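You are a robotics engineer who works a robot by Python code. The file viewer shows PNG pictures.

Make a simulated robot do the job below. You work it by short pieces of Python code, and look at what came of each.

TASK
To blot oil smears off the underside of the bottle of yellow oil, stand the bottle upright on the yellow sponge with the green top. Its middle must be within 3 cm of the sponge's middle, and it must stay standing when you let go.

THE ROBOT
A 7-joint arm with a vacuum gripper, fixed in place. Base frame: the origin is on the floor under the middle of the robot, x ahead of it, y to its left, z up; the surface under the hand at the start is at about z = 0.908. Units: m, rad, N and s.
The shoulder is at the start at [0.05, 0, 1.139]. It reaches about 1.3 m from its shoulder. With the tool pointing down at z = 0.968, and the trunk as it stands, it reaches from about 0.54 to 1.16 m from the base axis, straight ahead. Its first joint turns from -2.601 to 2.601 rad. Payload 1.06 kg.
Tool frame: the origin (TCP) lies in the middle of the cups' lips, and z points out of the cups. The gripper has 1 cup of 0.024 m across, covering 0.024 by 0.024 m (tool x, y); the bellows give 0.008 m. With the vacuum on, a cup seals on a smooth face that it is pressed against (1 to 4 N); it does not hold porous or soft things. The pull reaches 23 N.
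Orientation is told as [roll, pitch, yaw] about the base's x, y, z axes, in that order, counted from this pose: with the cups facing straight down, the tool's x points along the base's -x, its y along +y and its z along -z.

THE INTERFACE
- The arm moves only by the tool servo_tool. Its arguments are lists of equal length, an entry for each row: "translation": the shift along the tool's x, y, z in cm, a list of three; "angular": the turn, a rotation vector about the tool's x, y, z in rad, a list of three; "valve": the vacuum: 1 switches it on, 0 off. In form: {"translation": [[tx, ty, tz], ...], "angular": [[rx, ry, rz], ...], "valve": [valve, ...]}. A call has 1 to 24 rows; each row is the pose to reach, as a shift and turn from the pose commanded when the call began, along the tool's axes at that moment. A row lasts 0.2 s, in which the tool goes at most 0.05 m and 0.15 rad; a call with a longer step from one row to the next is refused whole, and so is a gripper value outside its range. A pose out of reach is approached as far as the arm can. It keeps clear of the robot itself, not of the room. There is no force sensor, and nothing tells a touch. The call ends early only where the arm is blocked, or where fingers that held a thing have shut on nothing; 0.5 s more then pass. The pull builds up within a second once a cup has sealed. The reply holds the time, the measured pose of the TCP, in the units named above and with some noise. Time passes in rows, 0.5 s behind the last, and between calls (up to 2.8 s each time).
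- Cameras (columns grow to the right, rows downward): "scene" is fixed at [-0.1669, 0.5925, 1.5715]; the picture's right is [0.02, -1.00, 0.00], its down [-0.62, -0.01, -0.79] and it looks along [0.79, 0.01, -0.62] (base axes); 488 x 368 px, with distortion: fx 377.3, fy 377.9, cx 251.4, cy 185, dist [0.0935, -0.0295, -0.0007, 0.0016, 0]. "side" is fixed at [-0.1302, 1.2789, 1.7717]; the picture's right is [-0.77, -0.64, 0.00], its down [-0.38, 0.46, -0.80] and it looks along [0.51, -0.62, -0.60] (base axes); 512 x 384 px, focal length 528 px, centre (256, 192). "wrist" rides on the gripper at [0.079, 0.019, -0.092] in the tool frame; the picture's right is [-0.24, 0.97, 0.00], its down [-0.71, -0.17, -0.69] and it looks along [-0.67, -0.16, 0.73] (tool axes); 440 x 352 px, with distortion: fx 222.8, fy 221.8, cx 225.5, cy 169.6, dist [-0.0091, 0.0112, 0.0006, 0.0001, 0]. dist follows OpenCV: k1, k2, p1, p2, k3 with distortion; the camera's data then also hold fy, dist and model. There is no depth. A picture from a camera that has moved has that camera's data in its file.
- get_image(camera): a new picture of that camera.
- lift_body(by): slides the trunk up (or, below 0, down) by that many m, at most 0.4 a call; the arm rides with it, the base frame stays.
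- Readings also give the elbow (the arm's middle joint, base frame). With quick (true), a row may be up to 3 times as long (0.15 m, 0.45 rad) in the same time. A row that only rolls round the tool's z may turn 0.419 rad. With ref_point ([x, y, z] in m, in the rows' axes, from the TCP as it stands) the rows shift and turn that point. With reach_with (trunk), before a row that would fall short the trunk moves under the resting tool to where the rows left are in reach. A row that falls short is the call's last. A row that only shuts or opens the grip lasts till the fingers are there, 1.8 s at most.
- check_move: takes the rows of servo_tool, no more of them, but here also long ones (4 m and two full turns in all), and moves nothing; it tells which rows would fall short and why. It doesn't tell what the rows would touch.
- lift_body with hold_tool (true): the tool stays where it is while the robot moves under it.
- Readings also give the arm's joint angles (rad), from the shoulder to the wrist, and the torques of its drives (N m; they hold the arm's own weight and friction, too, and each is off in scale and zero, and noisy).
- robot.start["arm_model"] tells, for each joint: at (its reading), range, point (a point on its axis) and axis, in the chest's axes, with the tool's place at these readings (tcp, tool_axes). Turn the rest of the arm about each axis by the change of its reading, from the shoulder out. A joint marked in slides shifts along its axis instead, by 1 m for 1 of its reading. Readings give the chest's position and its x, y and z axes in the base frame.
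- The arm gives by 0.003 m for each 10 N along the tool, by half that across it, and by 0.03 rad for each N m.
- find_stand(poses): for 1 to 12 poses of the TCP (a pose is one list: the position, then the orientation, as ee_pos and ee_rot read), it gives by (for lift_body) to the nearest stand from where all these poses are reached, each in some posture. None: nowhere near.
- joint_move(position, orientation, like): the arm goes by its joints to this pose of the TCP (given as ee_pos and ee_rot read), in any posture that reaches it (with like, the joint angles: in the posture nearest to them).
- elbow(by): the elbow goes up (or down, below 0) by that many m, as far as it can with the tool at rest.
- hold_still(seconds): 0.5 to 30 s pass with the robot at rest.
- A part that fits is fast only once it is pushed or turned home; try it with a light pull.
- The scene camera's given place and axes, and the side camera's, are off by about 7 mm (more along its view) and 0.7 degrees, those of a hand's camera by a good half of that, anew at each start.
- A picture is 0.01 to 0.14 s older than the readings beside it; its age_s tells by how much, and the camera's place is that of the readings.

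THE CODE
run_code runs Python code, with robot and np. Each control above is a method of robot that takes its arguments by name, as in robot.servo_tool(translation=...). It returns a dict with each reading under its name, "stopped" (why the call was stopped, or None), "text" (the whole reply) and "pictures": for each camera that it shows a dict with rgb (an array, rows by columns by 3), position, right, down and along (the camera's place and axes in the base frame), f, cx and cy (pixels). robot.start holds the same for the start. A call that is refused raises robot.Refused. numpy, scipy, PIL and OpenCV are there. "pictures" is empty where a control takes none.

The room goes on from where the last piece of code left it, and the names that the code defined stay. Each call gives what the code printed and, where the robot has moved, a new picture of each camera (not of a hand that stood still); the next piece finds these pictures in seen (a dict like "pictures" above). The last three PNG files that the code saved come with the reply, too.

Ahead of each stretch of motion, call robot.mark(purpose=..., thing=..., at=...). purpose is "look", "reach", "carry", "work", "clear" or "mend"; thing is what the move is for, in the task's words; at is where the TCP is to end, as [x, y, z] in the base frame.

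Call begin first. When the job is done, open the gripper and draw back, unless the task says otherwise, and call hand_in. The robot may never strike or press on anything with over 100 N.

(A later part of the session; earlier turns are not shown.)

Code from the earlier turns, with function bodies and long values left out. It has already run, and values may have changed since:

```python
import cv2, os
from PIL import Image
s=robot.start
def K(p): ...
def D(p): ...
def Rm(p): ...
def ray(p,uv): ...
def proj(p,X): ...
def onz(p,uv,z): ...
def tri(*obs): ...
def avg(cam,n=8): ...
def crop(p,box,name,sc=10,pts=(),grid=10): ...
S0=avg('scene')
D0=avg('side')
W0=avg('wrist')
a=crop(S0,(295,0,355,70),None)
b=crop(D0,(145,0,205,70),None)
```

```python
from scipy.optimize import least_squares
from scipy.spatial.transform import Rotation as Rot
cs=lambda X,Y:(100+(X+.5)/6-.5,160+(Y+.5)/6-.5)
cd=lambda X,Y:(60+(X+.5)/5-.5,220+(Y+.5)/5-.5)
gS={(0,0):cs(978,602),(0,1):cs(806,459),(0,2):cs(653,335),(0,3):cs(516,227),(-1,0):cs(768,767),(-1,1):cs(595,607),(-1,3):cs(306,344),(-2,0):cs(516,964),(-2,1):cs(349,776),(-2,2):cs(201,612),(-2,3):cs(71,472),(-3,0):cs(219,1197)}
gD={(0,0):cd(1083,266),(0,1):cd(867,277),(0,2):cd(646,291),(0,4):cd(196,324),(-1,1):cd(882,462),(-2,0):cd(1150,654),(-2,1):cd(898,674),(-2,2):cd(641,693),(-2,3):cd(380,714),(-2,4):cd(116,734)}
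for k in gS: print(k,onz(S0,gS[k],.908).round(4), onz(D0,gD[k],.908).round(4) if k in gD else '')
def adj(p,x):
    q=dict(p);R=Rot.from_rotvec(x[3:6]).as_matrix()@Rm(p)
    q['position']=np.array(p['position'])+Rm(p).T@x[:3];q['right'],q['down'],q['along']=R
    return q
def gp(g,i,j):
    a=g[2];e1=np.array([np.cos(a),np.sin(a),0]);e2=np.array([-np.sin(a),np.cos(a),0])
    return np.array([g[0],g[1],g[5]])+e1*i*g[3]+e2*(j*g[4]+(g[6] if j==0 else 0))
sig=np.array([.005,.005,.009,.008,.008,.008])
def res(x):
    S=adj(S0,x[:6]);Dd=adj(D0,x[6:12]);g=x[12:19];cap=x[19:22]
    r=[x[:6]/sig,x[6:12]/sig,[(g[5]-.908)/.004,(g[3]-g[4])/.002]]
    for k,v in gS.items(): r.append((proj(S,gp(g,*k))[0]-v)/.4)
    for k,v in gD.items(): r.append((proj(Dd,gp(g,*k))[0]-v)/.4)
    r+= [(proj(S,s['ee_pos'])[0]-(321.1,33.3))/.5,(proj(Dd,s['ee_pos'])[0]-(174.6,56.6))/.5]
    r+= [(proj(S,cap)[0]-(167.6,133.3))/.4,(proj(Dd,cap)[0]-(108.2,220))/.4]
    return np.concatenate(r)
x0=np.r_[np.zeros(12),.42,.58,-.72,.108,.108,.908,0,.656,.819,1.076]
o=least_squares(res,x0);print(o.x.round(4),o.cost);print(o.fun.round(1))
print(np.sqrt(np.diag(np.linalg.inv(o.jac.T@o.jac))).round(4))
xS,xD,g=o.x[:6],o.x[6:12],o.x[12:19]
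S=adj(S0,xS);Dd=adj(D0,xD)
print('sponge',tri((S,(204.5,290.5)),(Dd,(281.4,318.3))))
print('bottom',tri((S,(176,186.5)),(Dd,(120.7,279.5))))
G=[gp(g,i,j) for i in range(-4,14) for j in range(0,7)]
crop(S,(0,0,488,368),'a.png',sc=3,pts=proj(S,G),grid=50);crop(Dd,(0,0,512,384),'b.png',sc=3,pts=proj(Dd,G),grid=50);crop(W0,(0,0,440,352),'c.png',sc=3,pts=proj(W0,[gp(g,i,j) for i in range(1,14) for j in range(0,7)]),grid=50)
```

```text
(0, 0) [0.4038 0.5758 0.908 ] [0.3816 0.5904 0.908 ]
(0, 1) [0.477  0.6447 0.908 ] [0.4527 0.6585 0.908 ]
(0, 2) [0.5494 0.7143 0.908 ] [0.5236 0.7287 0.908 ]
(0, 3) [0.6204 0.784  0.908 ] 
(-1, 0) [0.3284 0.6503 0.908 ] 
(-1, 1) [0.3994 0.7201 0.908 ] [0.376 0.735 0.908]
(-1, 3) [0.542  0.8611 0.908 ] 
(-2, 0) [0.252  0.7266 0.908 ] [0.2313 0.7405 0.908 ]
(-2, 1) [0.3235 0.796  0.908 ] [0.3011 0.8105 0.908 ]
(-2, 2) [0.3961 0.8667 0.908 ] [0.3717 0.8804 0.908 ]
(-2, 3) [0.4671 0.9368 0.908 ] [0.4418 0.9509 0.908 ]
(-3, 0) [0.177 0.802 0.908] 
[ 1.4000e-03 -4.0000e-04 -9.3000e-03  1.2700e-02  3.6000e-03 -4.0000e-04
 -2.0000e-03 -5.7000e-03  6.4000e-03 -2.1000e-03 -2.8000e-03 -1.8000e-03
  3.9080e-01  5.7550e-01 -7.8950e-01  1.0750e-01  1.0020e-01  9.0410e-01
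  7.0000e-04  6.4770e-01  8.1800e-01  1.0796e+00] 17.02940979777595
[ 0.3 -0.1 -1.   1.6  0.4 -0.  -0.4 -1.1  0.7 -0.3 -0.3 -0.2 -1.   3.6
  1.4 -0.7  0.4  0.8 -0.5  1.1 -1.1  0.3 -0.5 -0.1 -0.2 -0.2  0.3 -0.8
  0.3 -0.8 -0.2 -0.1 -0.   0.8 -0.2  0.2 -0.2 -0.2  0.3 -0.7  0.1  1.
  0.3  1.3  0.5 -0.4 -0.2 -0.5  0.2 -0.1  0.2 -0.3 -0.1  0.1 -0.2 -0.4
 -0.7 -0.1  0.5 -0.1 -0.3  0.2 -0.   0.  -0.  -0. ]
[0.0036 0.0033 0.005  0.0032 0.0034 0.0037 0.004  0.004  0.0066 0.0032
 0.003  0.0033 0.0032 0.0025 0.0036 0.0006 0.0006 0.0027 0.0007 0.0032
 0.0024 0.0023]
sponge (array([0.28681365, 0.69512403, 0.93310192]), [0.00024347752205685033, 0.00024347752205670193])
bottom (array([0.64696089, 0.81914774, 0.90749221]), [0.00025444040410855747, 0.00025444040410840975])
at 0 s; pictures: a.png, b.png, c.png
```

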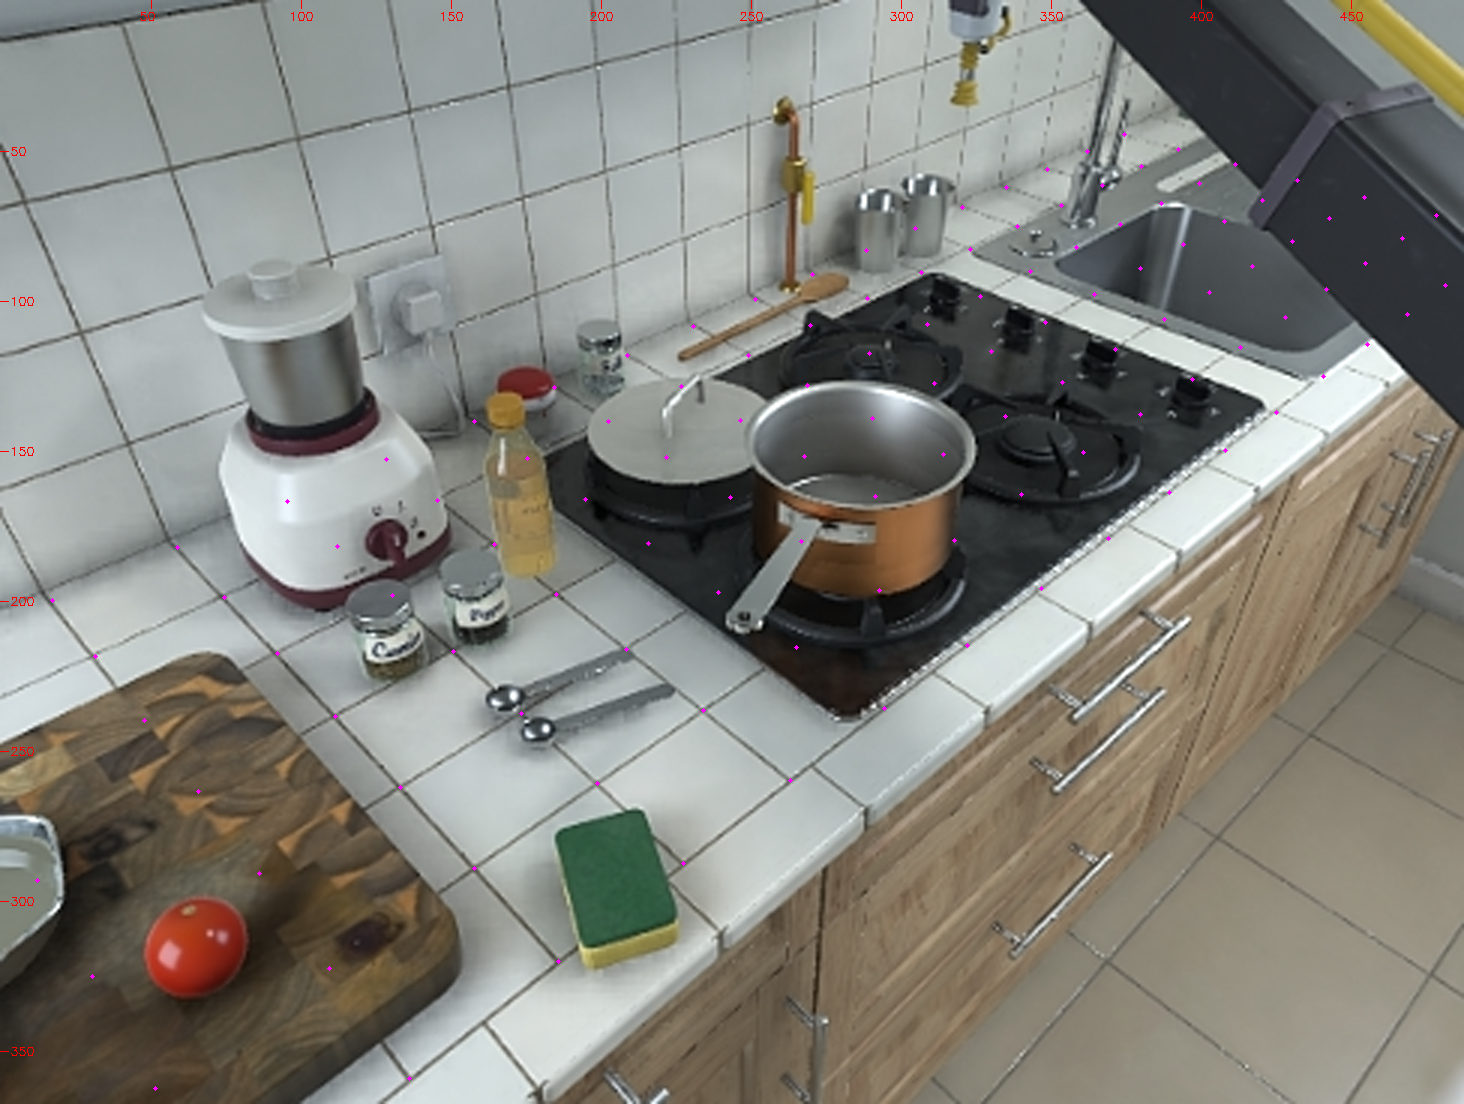

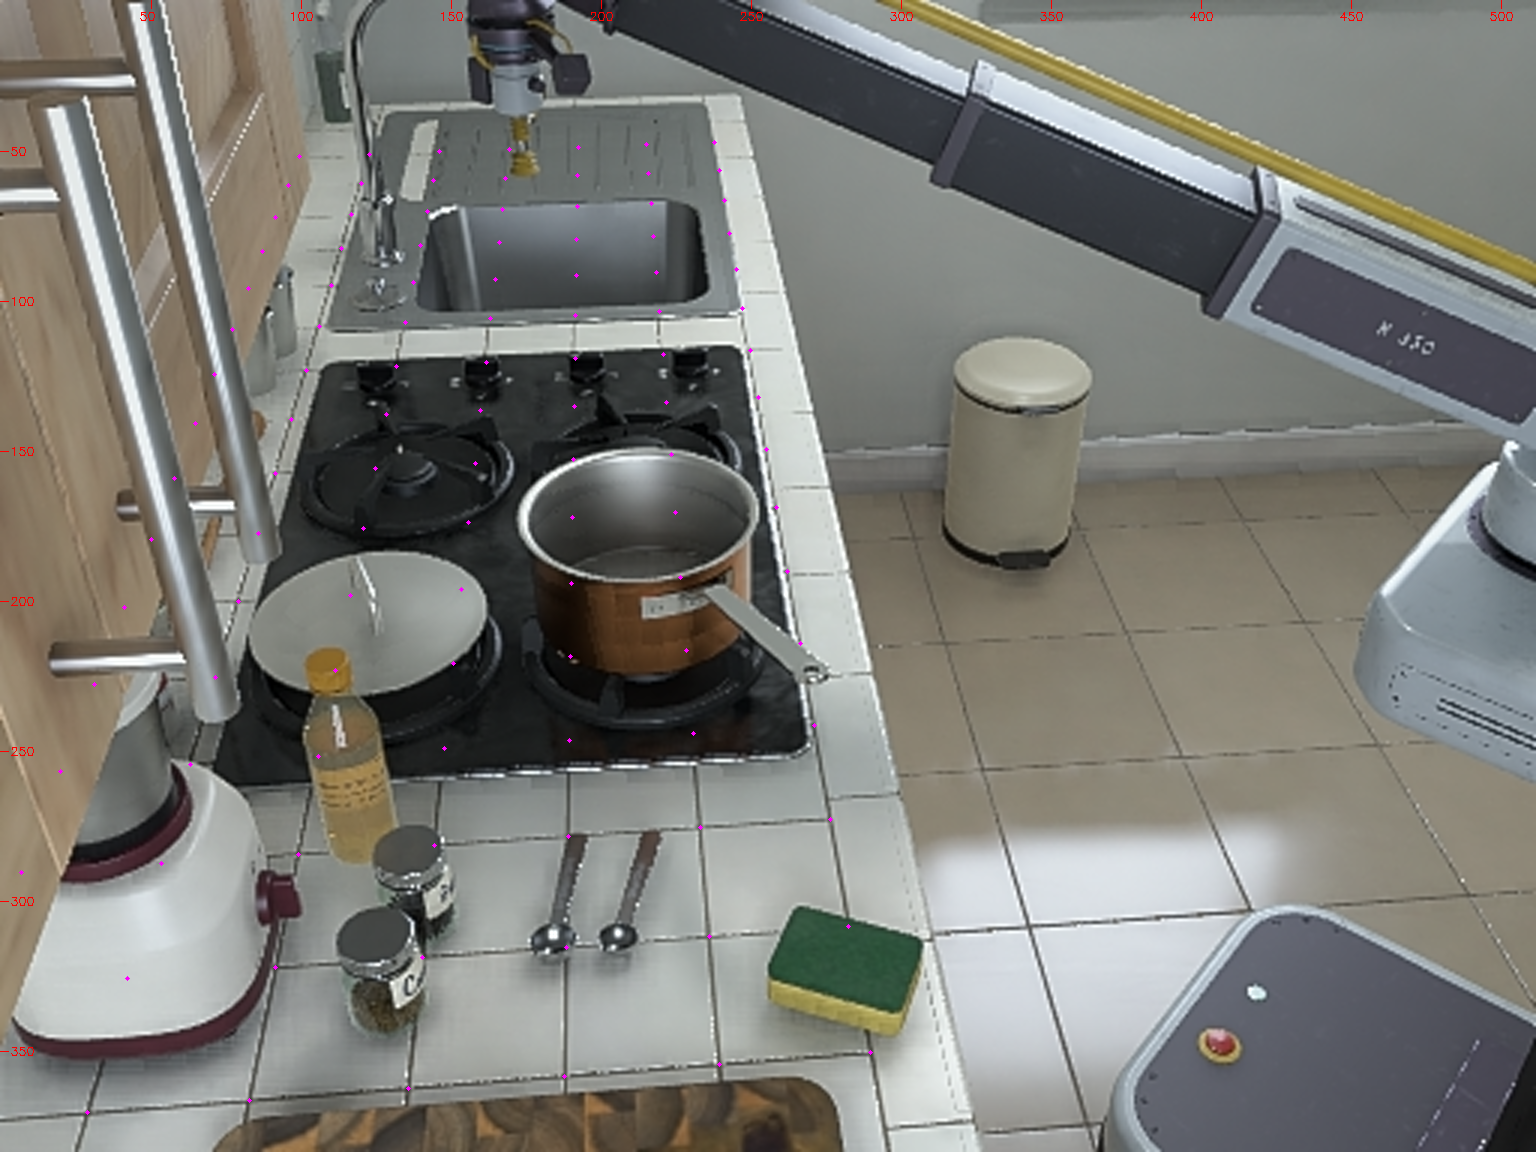

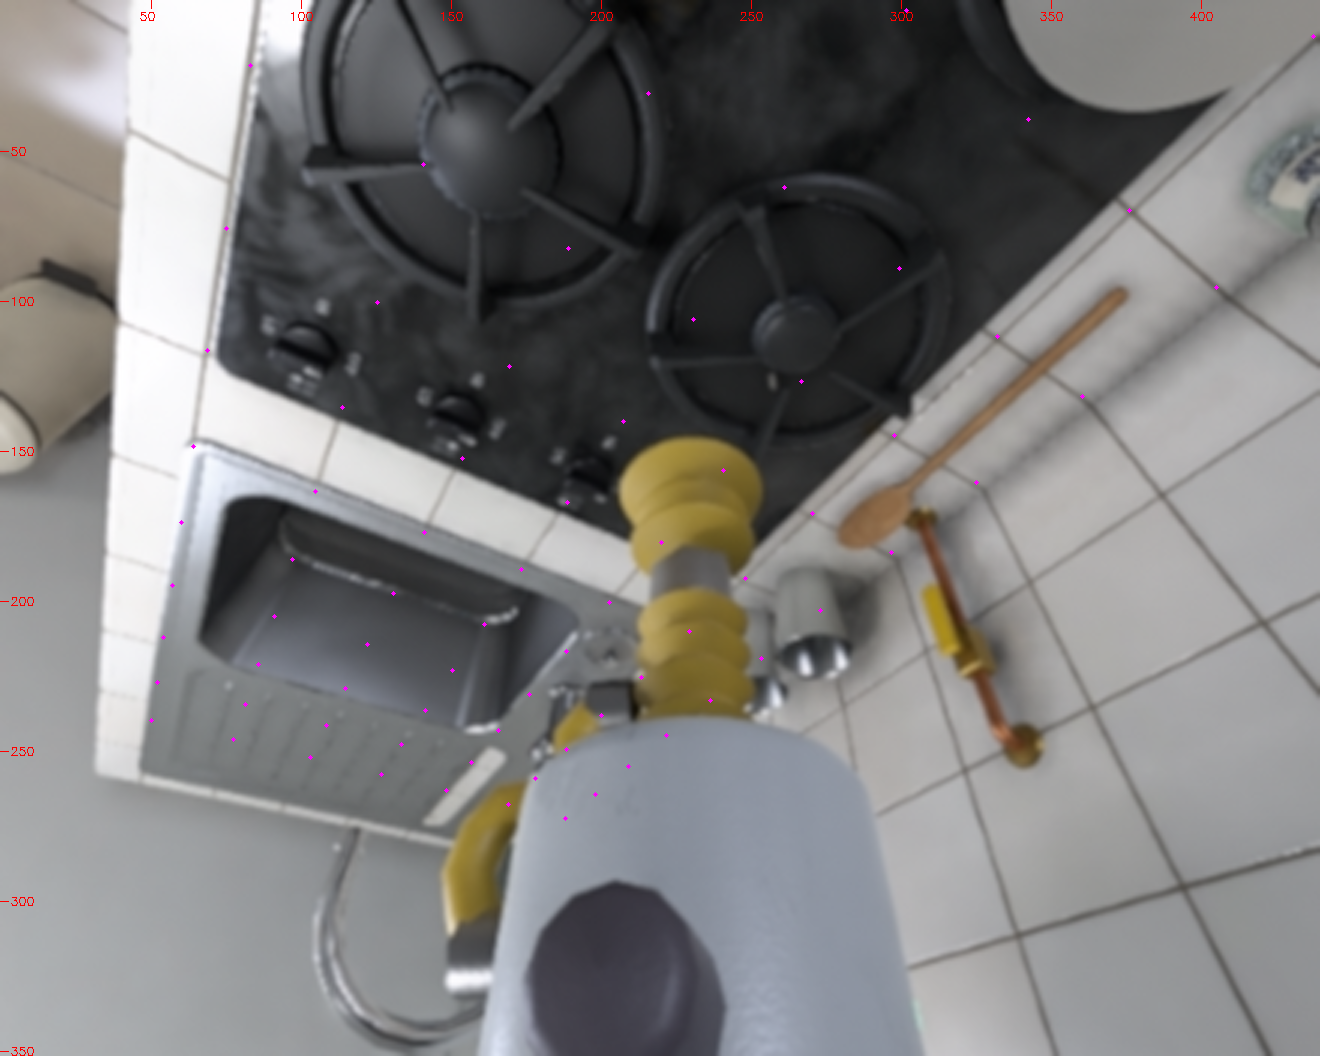

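```python
c3=lambda X,Y:((X+.5)/3-.5,(Y+.5)/3-.5)
gW={(3,5):c3(1133,209),(4,5):c3(1000,339),(5,5):c3(893,437)}
sigW=sig*.6
def res(x):
    S=adj(S0,x[:6]);Dd=adj(D0,x[6:12]);g=x[12:19];cap=x[19:22];W=adj(W0,x[22:28])
    r=[x[:6]/sig,x[6:12]/sig,x[22:28]/sigW,[(g[5]-.908)/.004,g[6]/.001]]
    for k,v in gS.items(): r.append((proj(S,gp(g,*k))[0]-v)/.4)
    for k,v in gD.items(): r.append((proj(Dd,gp(g,*k))[0]-v)/.4)
    for k,v in gW.items(): r.append((proj(W,gp(g,*k))[0]-v)/.8)
    r+= [(proj(S,s['ee_pos'])[0]-(321.1,33.3))/.5,(proj(Dd,s['ee_pos'])[0]-(174.6,56.6))/.5]
    r+= [(proj(S,cap)[0]-(167.6,133.3))/.4,(proj(Dd,cap)[0]-(108.2,220))/.4]
    return np.concatenate(r)
o=least_squares(res,np.r_[o.x[:22],np.zeros(6)]);print(o.x.round(4),o.cost)
xS,xD,g=o.x[:6],o.x[6:12],o.x[12:19];cap=o.x[19:22]
S=adj(S0,xS);Dd=adj(D0,xD)
sp=tri((S,(204.5,290.5)),(Dd,(281.4,318.3)))[0];print('sponge',sp,'cap',cap)
e1=np.array([np.cos(g[2]),np.sin(g[2]),0]);e2=np.array([-np.sin(g[2]),np.cos(g[2]),0]);O=np.array([g[0],g[1],0])
loc=lambda X:np.array([(X-O)@e1,(X-O)@e2,X[2]]).round(3)
def onv(p,uv,v):
    o_,d=ray(p,uv);return o_+d*(v-(o_-O)@e2)/(d@e2)
print('cap',loc(cap),'sponge',loc(sp),'tcp',loc(np.array(s['ee_pos'])),'side cam',loc(Dd['position']),'scene cam',loc(S['position']),'base',loc(np.zeros(3)))
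for uv in [(0,13),(85,0)]: print('wall top',loc(onv(S,uv,.607)))
for v in (.22,.25,.27,.29,.31):
    print(v,[loc(onv(Dd,uv,v)) for uv in [(103,60),(53,200),(22,280),(93,0)]])
print('blender knob',loc(tri((S,c3(389,541)),(Dd,c3(272,897)))[0]))
print('pot handle end',loc(tri((S,c3(744,620)),(Dd,c3(814,672)))[0]))
print('pot rim c',loc(tri((S,c3(861,441)),(Dd,c3(639,512)))[0]))
print('pepper',loc(tri((S,c3(471,567)),(Dd,c3(409,850)))[0]))
print('cumin',loc(tri((S,c3(380,600)),(Dd,c3(375,935)))[0]))
print('cap dia',11.9/377.3*((cap-S['position'])@S['along']),14/527.5*((cap-Dd['position'])@Dd['along']))
print(robot.find_stand(poses=[[*cap,0,0,0.4],[cap[0],cap[1],1.18,0,0,.4],[sp[0],sp[1],1.1,0,0,.7]]))
```

```text
[ 1.0000e-03 -9.0000e-04 -1.0300e-02  1.3400e-02  3.1000e-03  2.0000e-04
 -1.9000e-03 -4.1000e-03  6.4000e-03 -3.3000e-03 -2.9000e-03 -1.3000e-03
  3.9080e-01  5.7550e-01 -7.8900e-01  1.0770e-01  1.0010e-01  9.0420e-01
  3.0000e-04  6.4710e-01  8.1810e-01  1.0796e+00 -1.0000e-04 -1.0000e-03
  3.4000e-03 -1.0000e-03  5.0000e-04  1.0000e-03] 11.314781167673017
sponge [0.28634459 0.69511611 0.93315413] cap [0.64710188 0.81812029 1.07959797]
cap [0.008 0.353 1.08 ] sponge [-0.158  0.01   0.933] tcp [0.415 0.214 1.263] side cam [-0.858  0.127  1.771] scene cam [-0.409 -0.39   1.579] base [ 0.133 -0.683  0.   ]
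wall top [-0.189  0.607  1.34 ]
wall top [-0.005  0.607  1.338]
0.22 [array([-0.407,  0.22 ,  1.59 ]), array([-0.61,  0.22,  1.59]), array([-0.675,  0.22 ,  1.592]), array([-0.404,  0.22 ,  1.641])]
0.25 [array([-0.261,  0.25 ,  1.532]), array([-0.529,  0.25 ,  1.531]), array([-0.615,  0.25 ,  1.534]), array([-0.257,  0.25 ,  1.599])]
0.27 [array([-0.164,  0.27 ,  1.493]), array([-0.476,  0.27 ,  1.492]), array([-0.576,  0.27 ,  1.495]), array([-0.159,  0.27 ,  1.571])]
0.29 [array([-0.066,  0.29 ,  1.454]), array([-0.422,  0.29 ,  1.453]), array([-0.536,  0.29 ,  1.456]), array([-0.061,  0.29 ,  1.543])]
0.31 [array([0.031, 0.31 , 1.415]), array([-0.369,  0.31 ,  1.414]), array([-0.497,  0.31 ,  1.418]), array([0.037, 0.31 , 1.515])]
blender knob [-0.101  0.392  0.968]
pot handle end [-0.029  0.019  1.074]
pot rim c [0.215 0.134 1.05 ]
pepper [-0.075  0.302  0.977]
cumin [-0.15   0.317  0.977]
cap dia 0.03014858833557994 0.02888613753428612
{'stopped': None, 'text': 'by: 0.0', 'by': 0.0, 'pictures': {}}
at 0 s; pictures: scene, wrist, side
```

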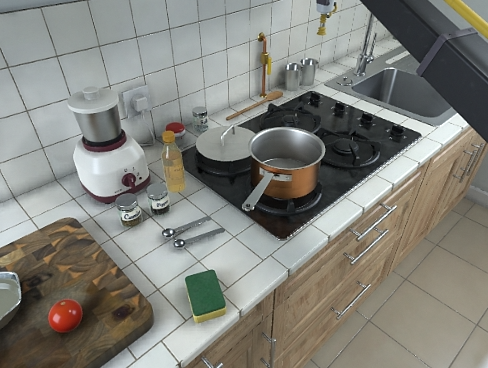

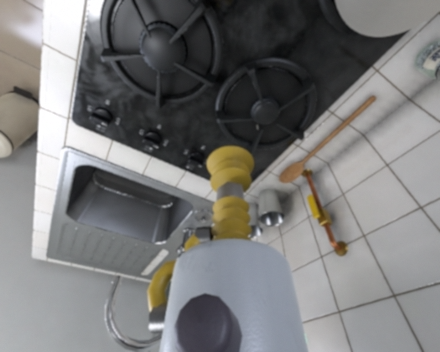

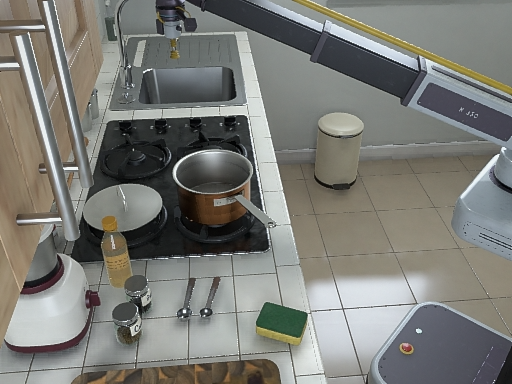

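```python
R0=np.diag([-1.,1,-1])
Rz=lambda a:Rot.from_euler('z',a).as_matrix()
uvz=lambda u,v,z:O+e1*u+e2*v+np.array([0,0,z])
cmd={'p':np.array([0.8346,0.4317,1.2633]),'yaw':0.}
def rows(P,Y,valve):
    R=Rz(cmd['yaw'])@R0
    T=[(R.T@(np.array(p)-cmd['p'])*100).tolist() for p in P]
    A=[[0,0,-(y-cmd['yaw'])] for y in Y]
    V=list(valve) if hasattr(valve,'__len__') else [valve]*len(P)
    return dict(translation=T,angular=A,valve=V)
def go(P,Y=None,valve=0):
    if Y is None: Y=[cmd['yaw']]*len(P)
    r=robot.servo_tool(**rows(P,Y,valve));cmd['p']=np.array(P[-1]);cmd['yaw']=Y[-1]
    print(r['text'],'\nstopped',r['stopped'],'cmd',cmd);return r
def ease(n):
    t=np.arange(1,n+1)/n;return 3*t**2-2*t**3
def bez(C,ts):
    C=np.array(C,float);tt=np.linspace(0,1,400);from math import comb
    n=len(C)-1;B=sum(comb(n,k)*(tt**k*(1-tt)**(n-k))[:,None]*C[k] for k in range(n+1))
    L=np.r_[0,np.cumsum(np.linalg.norm(np.diff(B,axis=0),axis=1))];L/=L[-1]
    return np.stack([np.interp(ts,L,B[:,i]) for i in range(3)],1)
p1=uvz(.08,.25,1.125);t=ease(14)
P=bez([cmd['p'],uvz(.17,.21,1.14),p1],t);Y=list(.7*t)
print(p1,np.linalg.norm(np.diff(P,axis=0),axis=1).max())
ck=robot.check_move(**rows(P,Y,0));print(ck['text'])
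```

```text
[0.62454631 0.69489608 1.125     ] 0.03904816820789697
every row is in reach
at 0 s; pictures: scene, wrist, side
```

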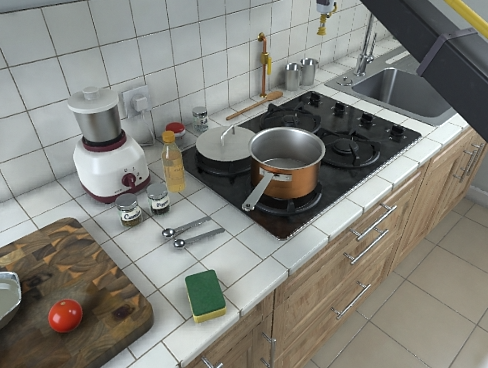

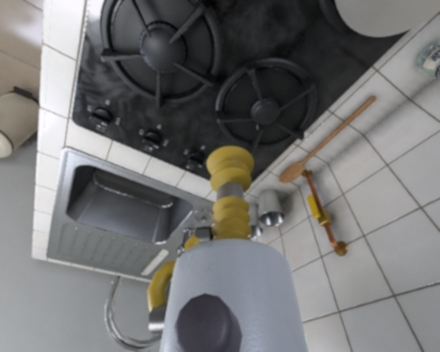

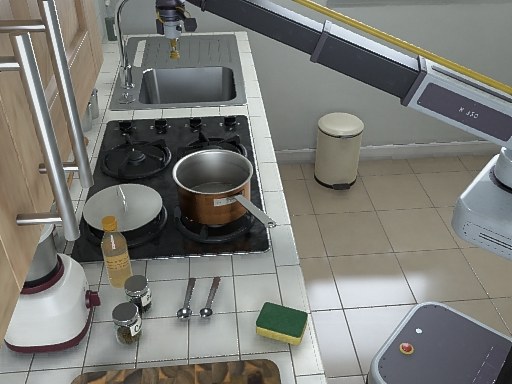

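```python
robot.mark(purpose='reach',thing='bottle of yellow oil',at=[float(x) for x in cap])
r1=go(P,Y,0)
S1=avg('scene');D1=avg('side');W1=avg('wrist')
crop(S1,(0,0,488,368),'a.png',sc=3,grid=50);crop(D1,(0,0,512,384),'b.png',sc=3,grid=50);crop(W1,(0,0,440,352),'c.png',sc=3,pts=proj(W1,cap),grid=50)
```

```text
time_s: 3.2
ee_pos: [0.6264, 0.6942, 1.125]
ee_rot: [-0.002, -0.001, 0.693]
joint angles: [-0.878, 1.766, 0.202, 0.237, -0.002, -1.765, 0.183]
joint torques: [0.19, 28.15, 7.49, 5.36, -0.02, -0.1, 0.07]
elbow: [0.5625, 0.6149, 1.2985]
joints allow a turn about the tool's z of: [2.793, -3.142]
trunk travel left (down, up): [-0.634, 0.076]
chest position: [0.0001, 0.0012, 1.1392]
chest axes: [[1.0, 0.0, 0.0], [0.0, 1.0, -0.0003], [0.0, 0.0003, 1.0]] 
stopped None cmd {'p': array([0.62454631, 0.69489608, 1.125     ]), 'yaw': np.float64(0.7)}
at 3 s; pictures: scene, wrist, side, a.png, b.png, c.png
```

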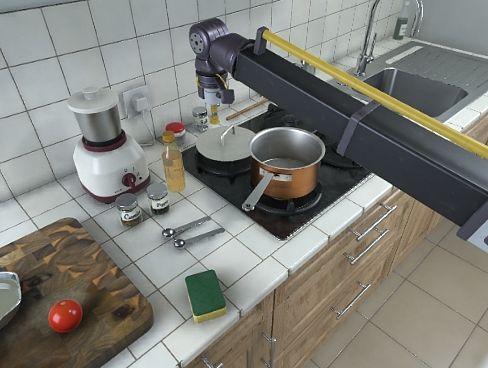

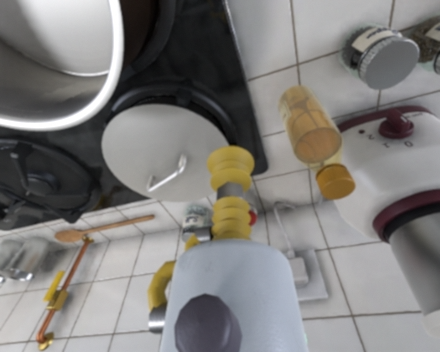

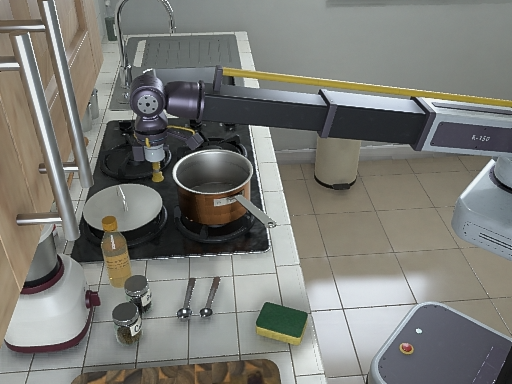

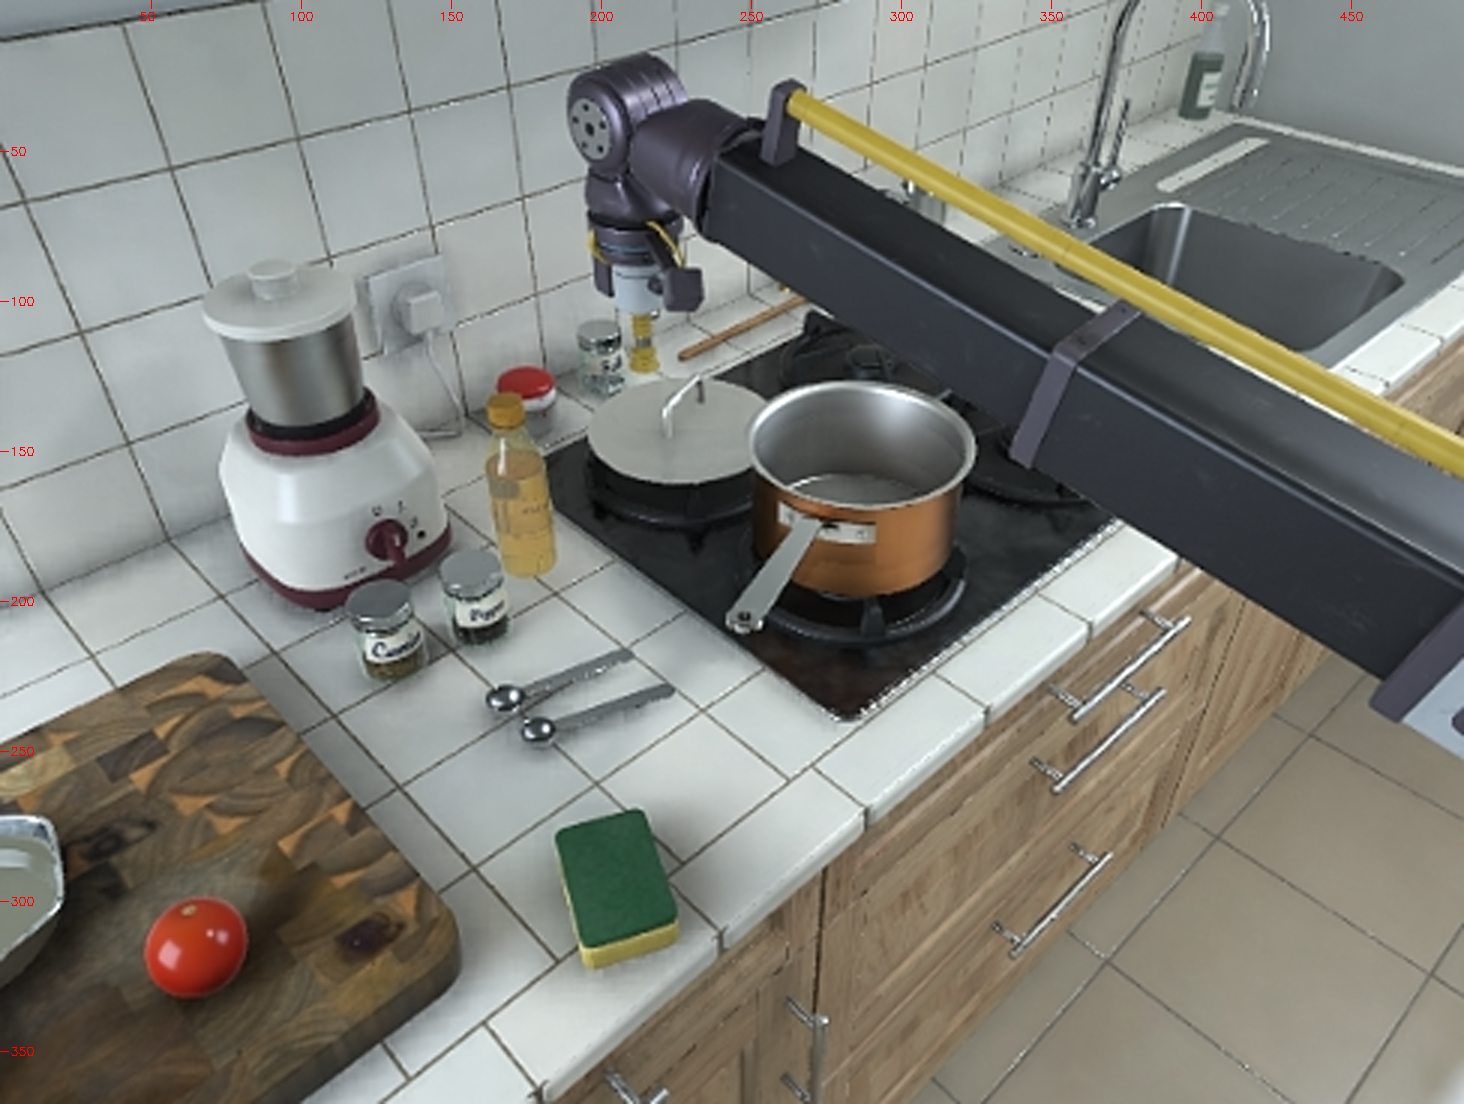

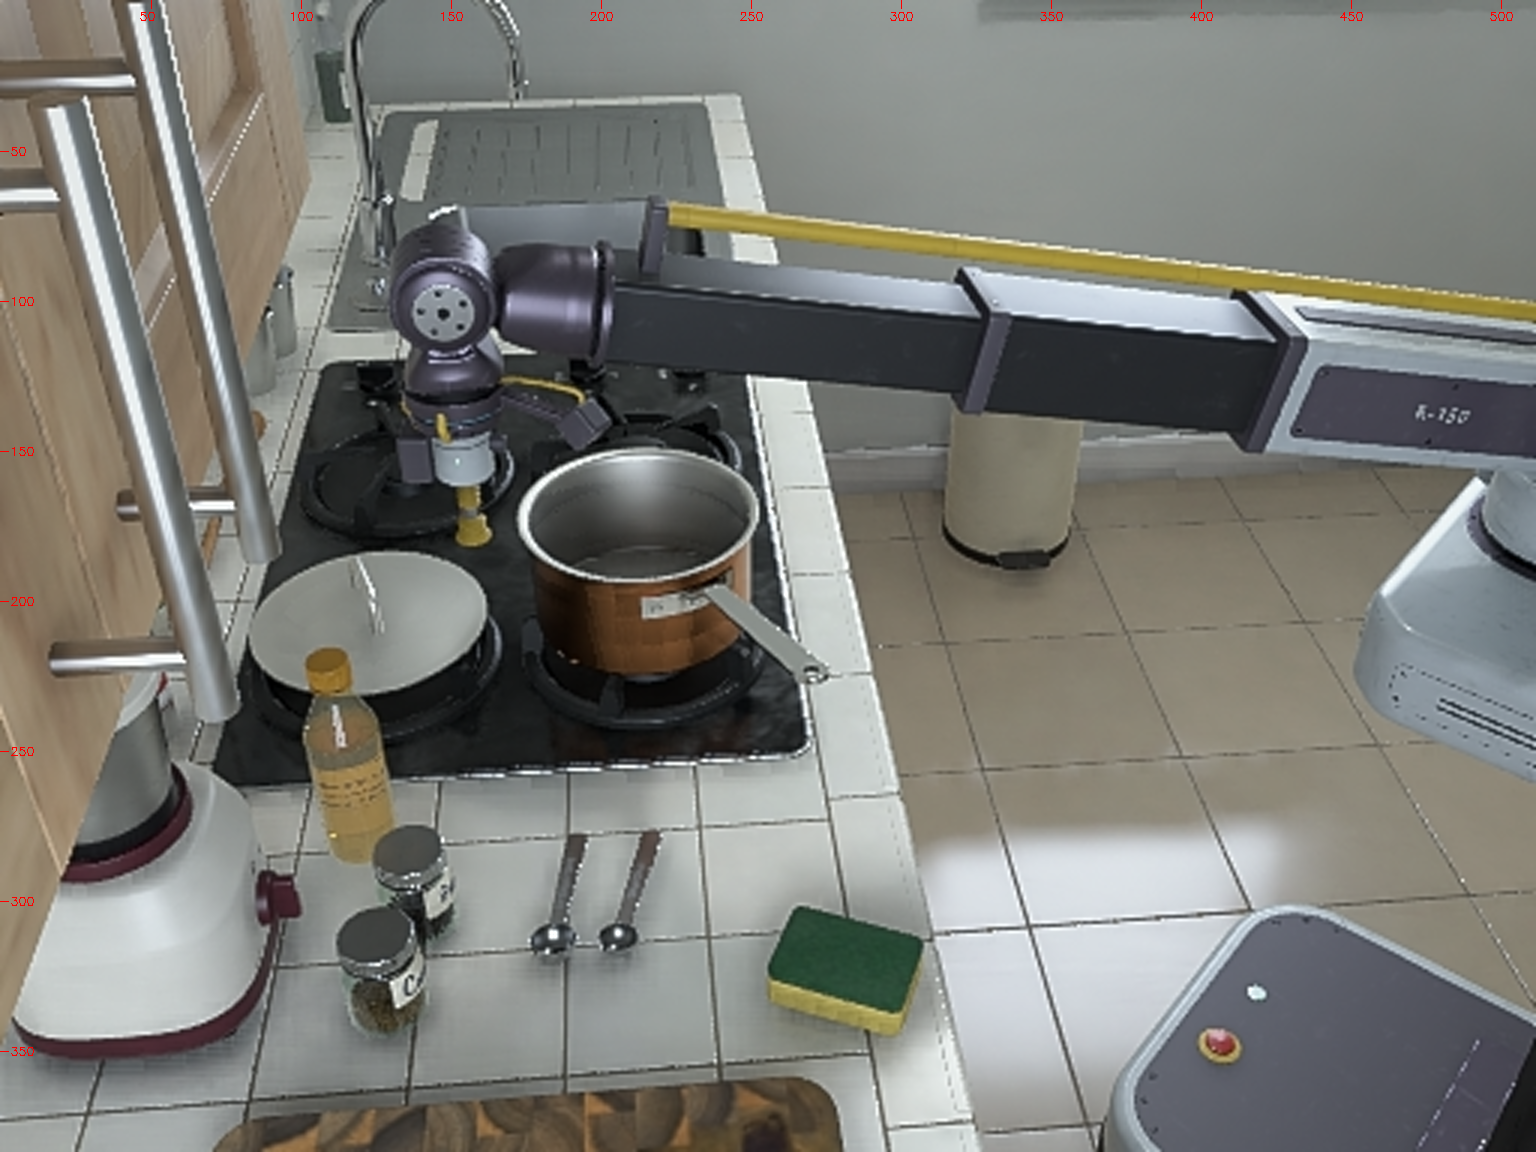

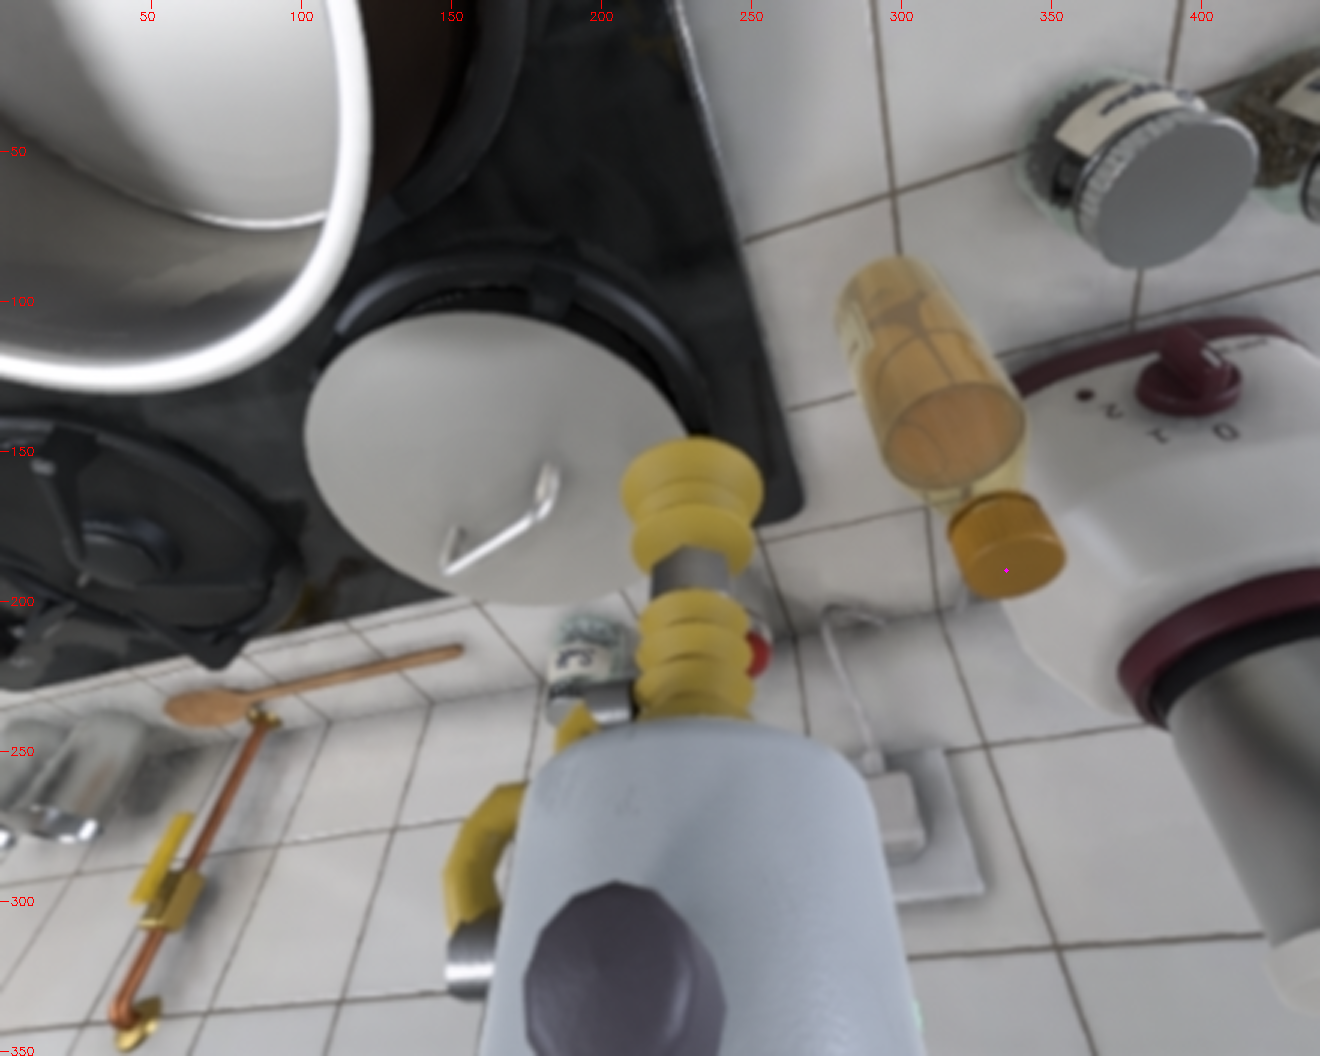

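```python
rd=[robot.get_image(camera='wrist') for _ in range(6)]
print(rd[0].keys())
def avgpose(p,rd):
    q=dict(p)
    for k in('position','right','down','along'): q[k]=np.mean([r['pictures']['wrist'][k] for r in rd],0)
    return q
print([r['pictures']['wrist']['position'] for r in rd],[r.get('ee_pos') for r in rd],[r.get('ee_rot') for r in rd])
W1=avgpose(W1,rd)
a=crop(S1,(195,95,235,135),None,sc=15,pts=proj(S,p1));b=crop(D1,(138,150,178,190),None,sc=15,pts=proj(Dd,p1))
Image.fromarray(np.hstack([a,b])).save('a.png')
a=crop(W1,(305,152,365,212),None,sc=12);b=crop(W1,(200,135,260,195),None,sc=12)
Image.fromarray(np.hstack([a,b])).save('b.png')
crop(W1,(0,0,440,260),'c.png',sc=4,pts=proj(W1,[gp(g,i,j) for i in range(-1,6) for j in range(2,7)]),grid=20)
```

```text
dict_keys(['stopped', 'text', 'taken', 'pictures'])
[array([0.5523, 0.6572, 1.2178]), array([0.5523, 0.6572, 1.2178]), array([0.5523, 0.6572, 1.2178]), array([0.5523, 0.6572, 1.2178]), array([0.5523, 0.6572, 1.2178]), array([0.5523, 0.6572, 1.2178])] [None, None, None, None, None, None] [None, None, None, None, None, None]
at 3 s; pictures: a.png, b.png, c.png
```

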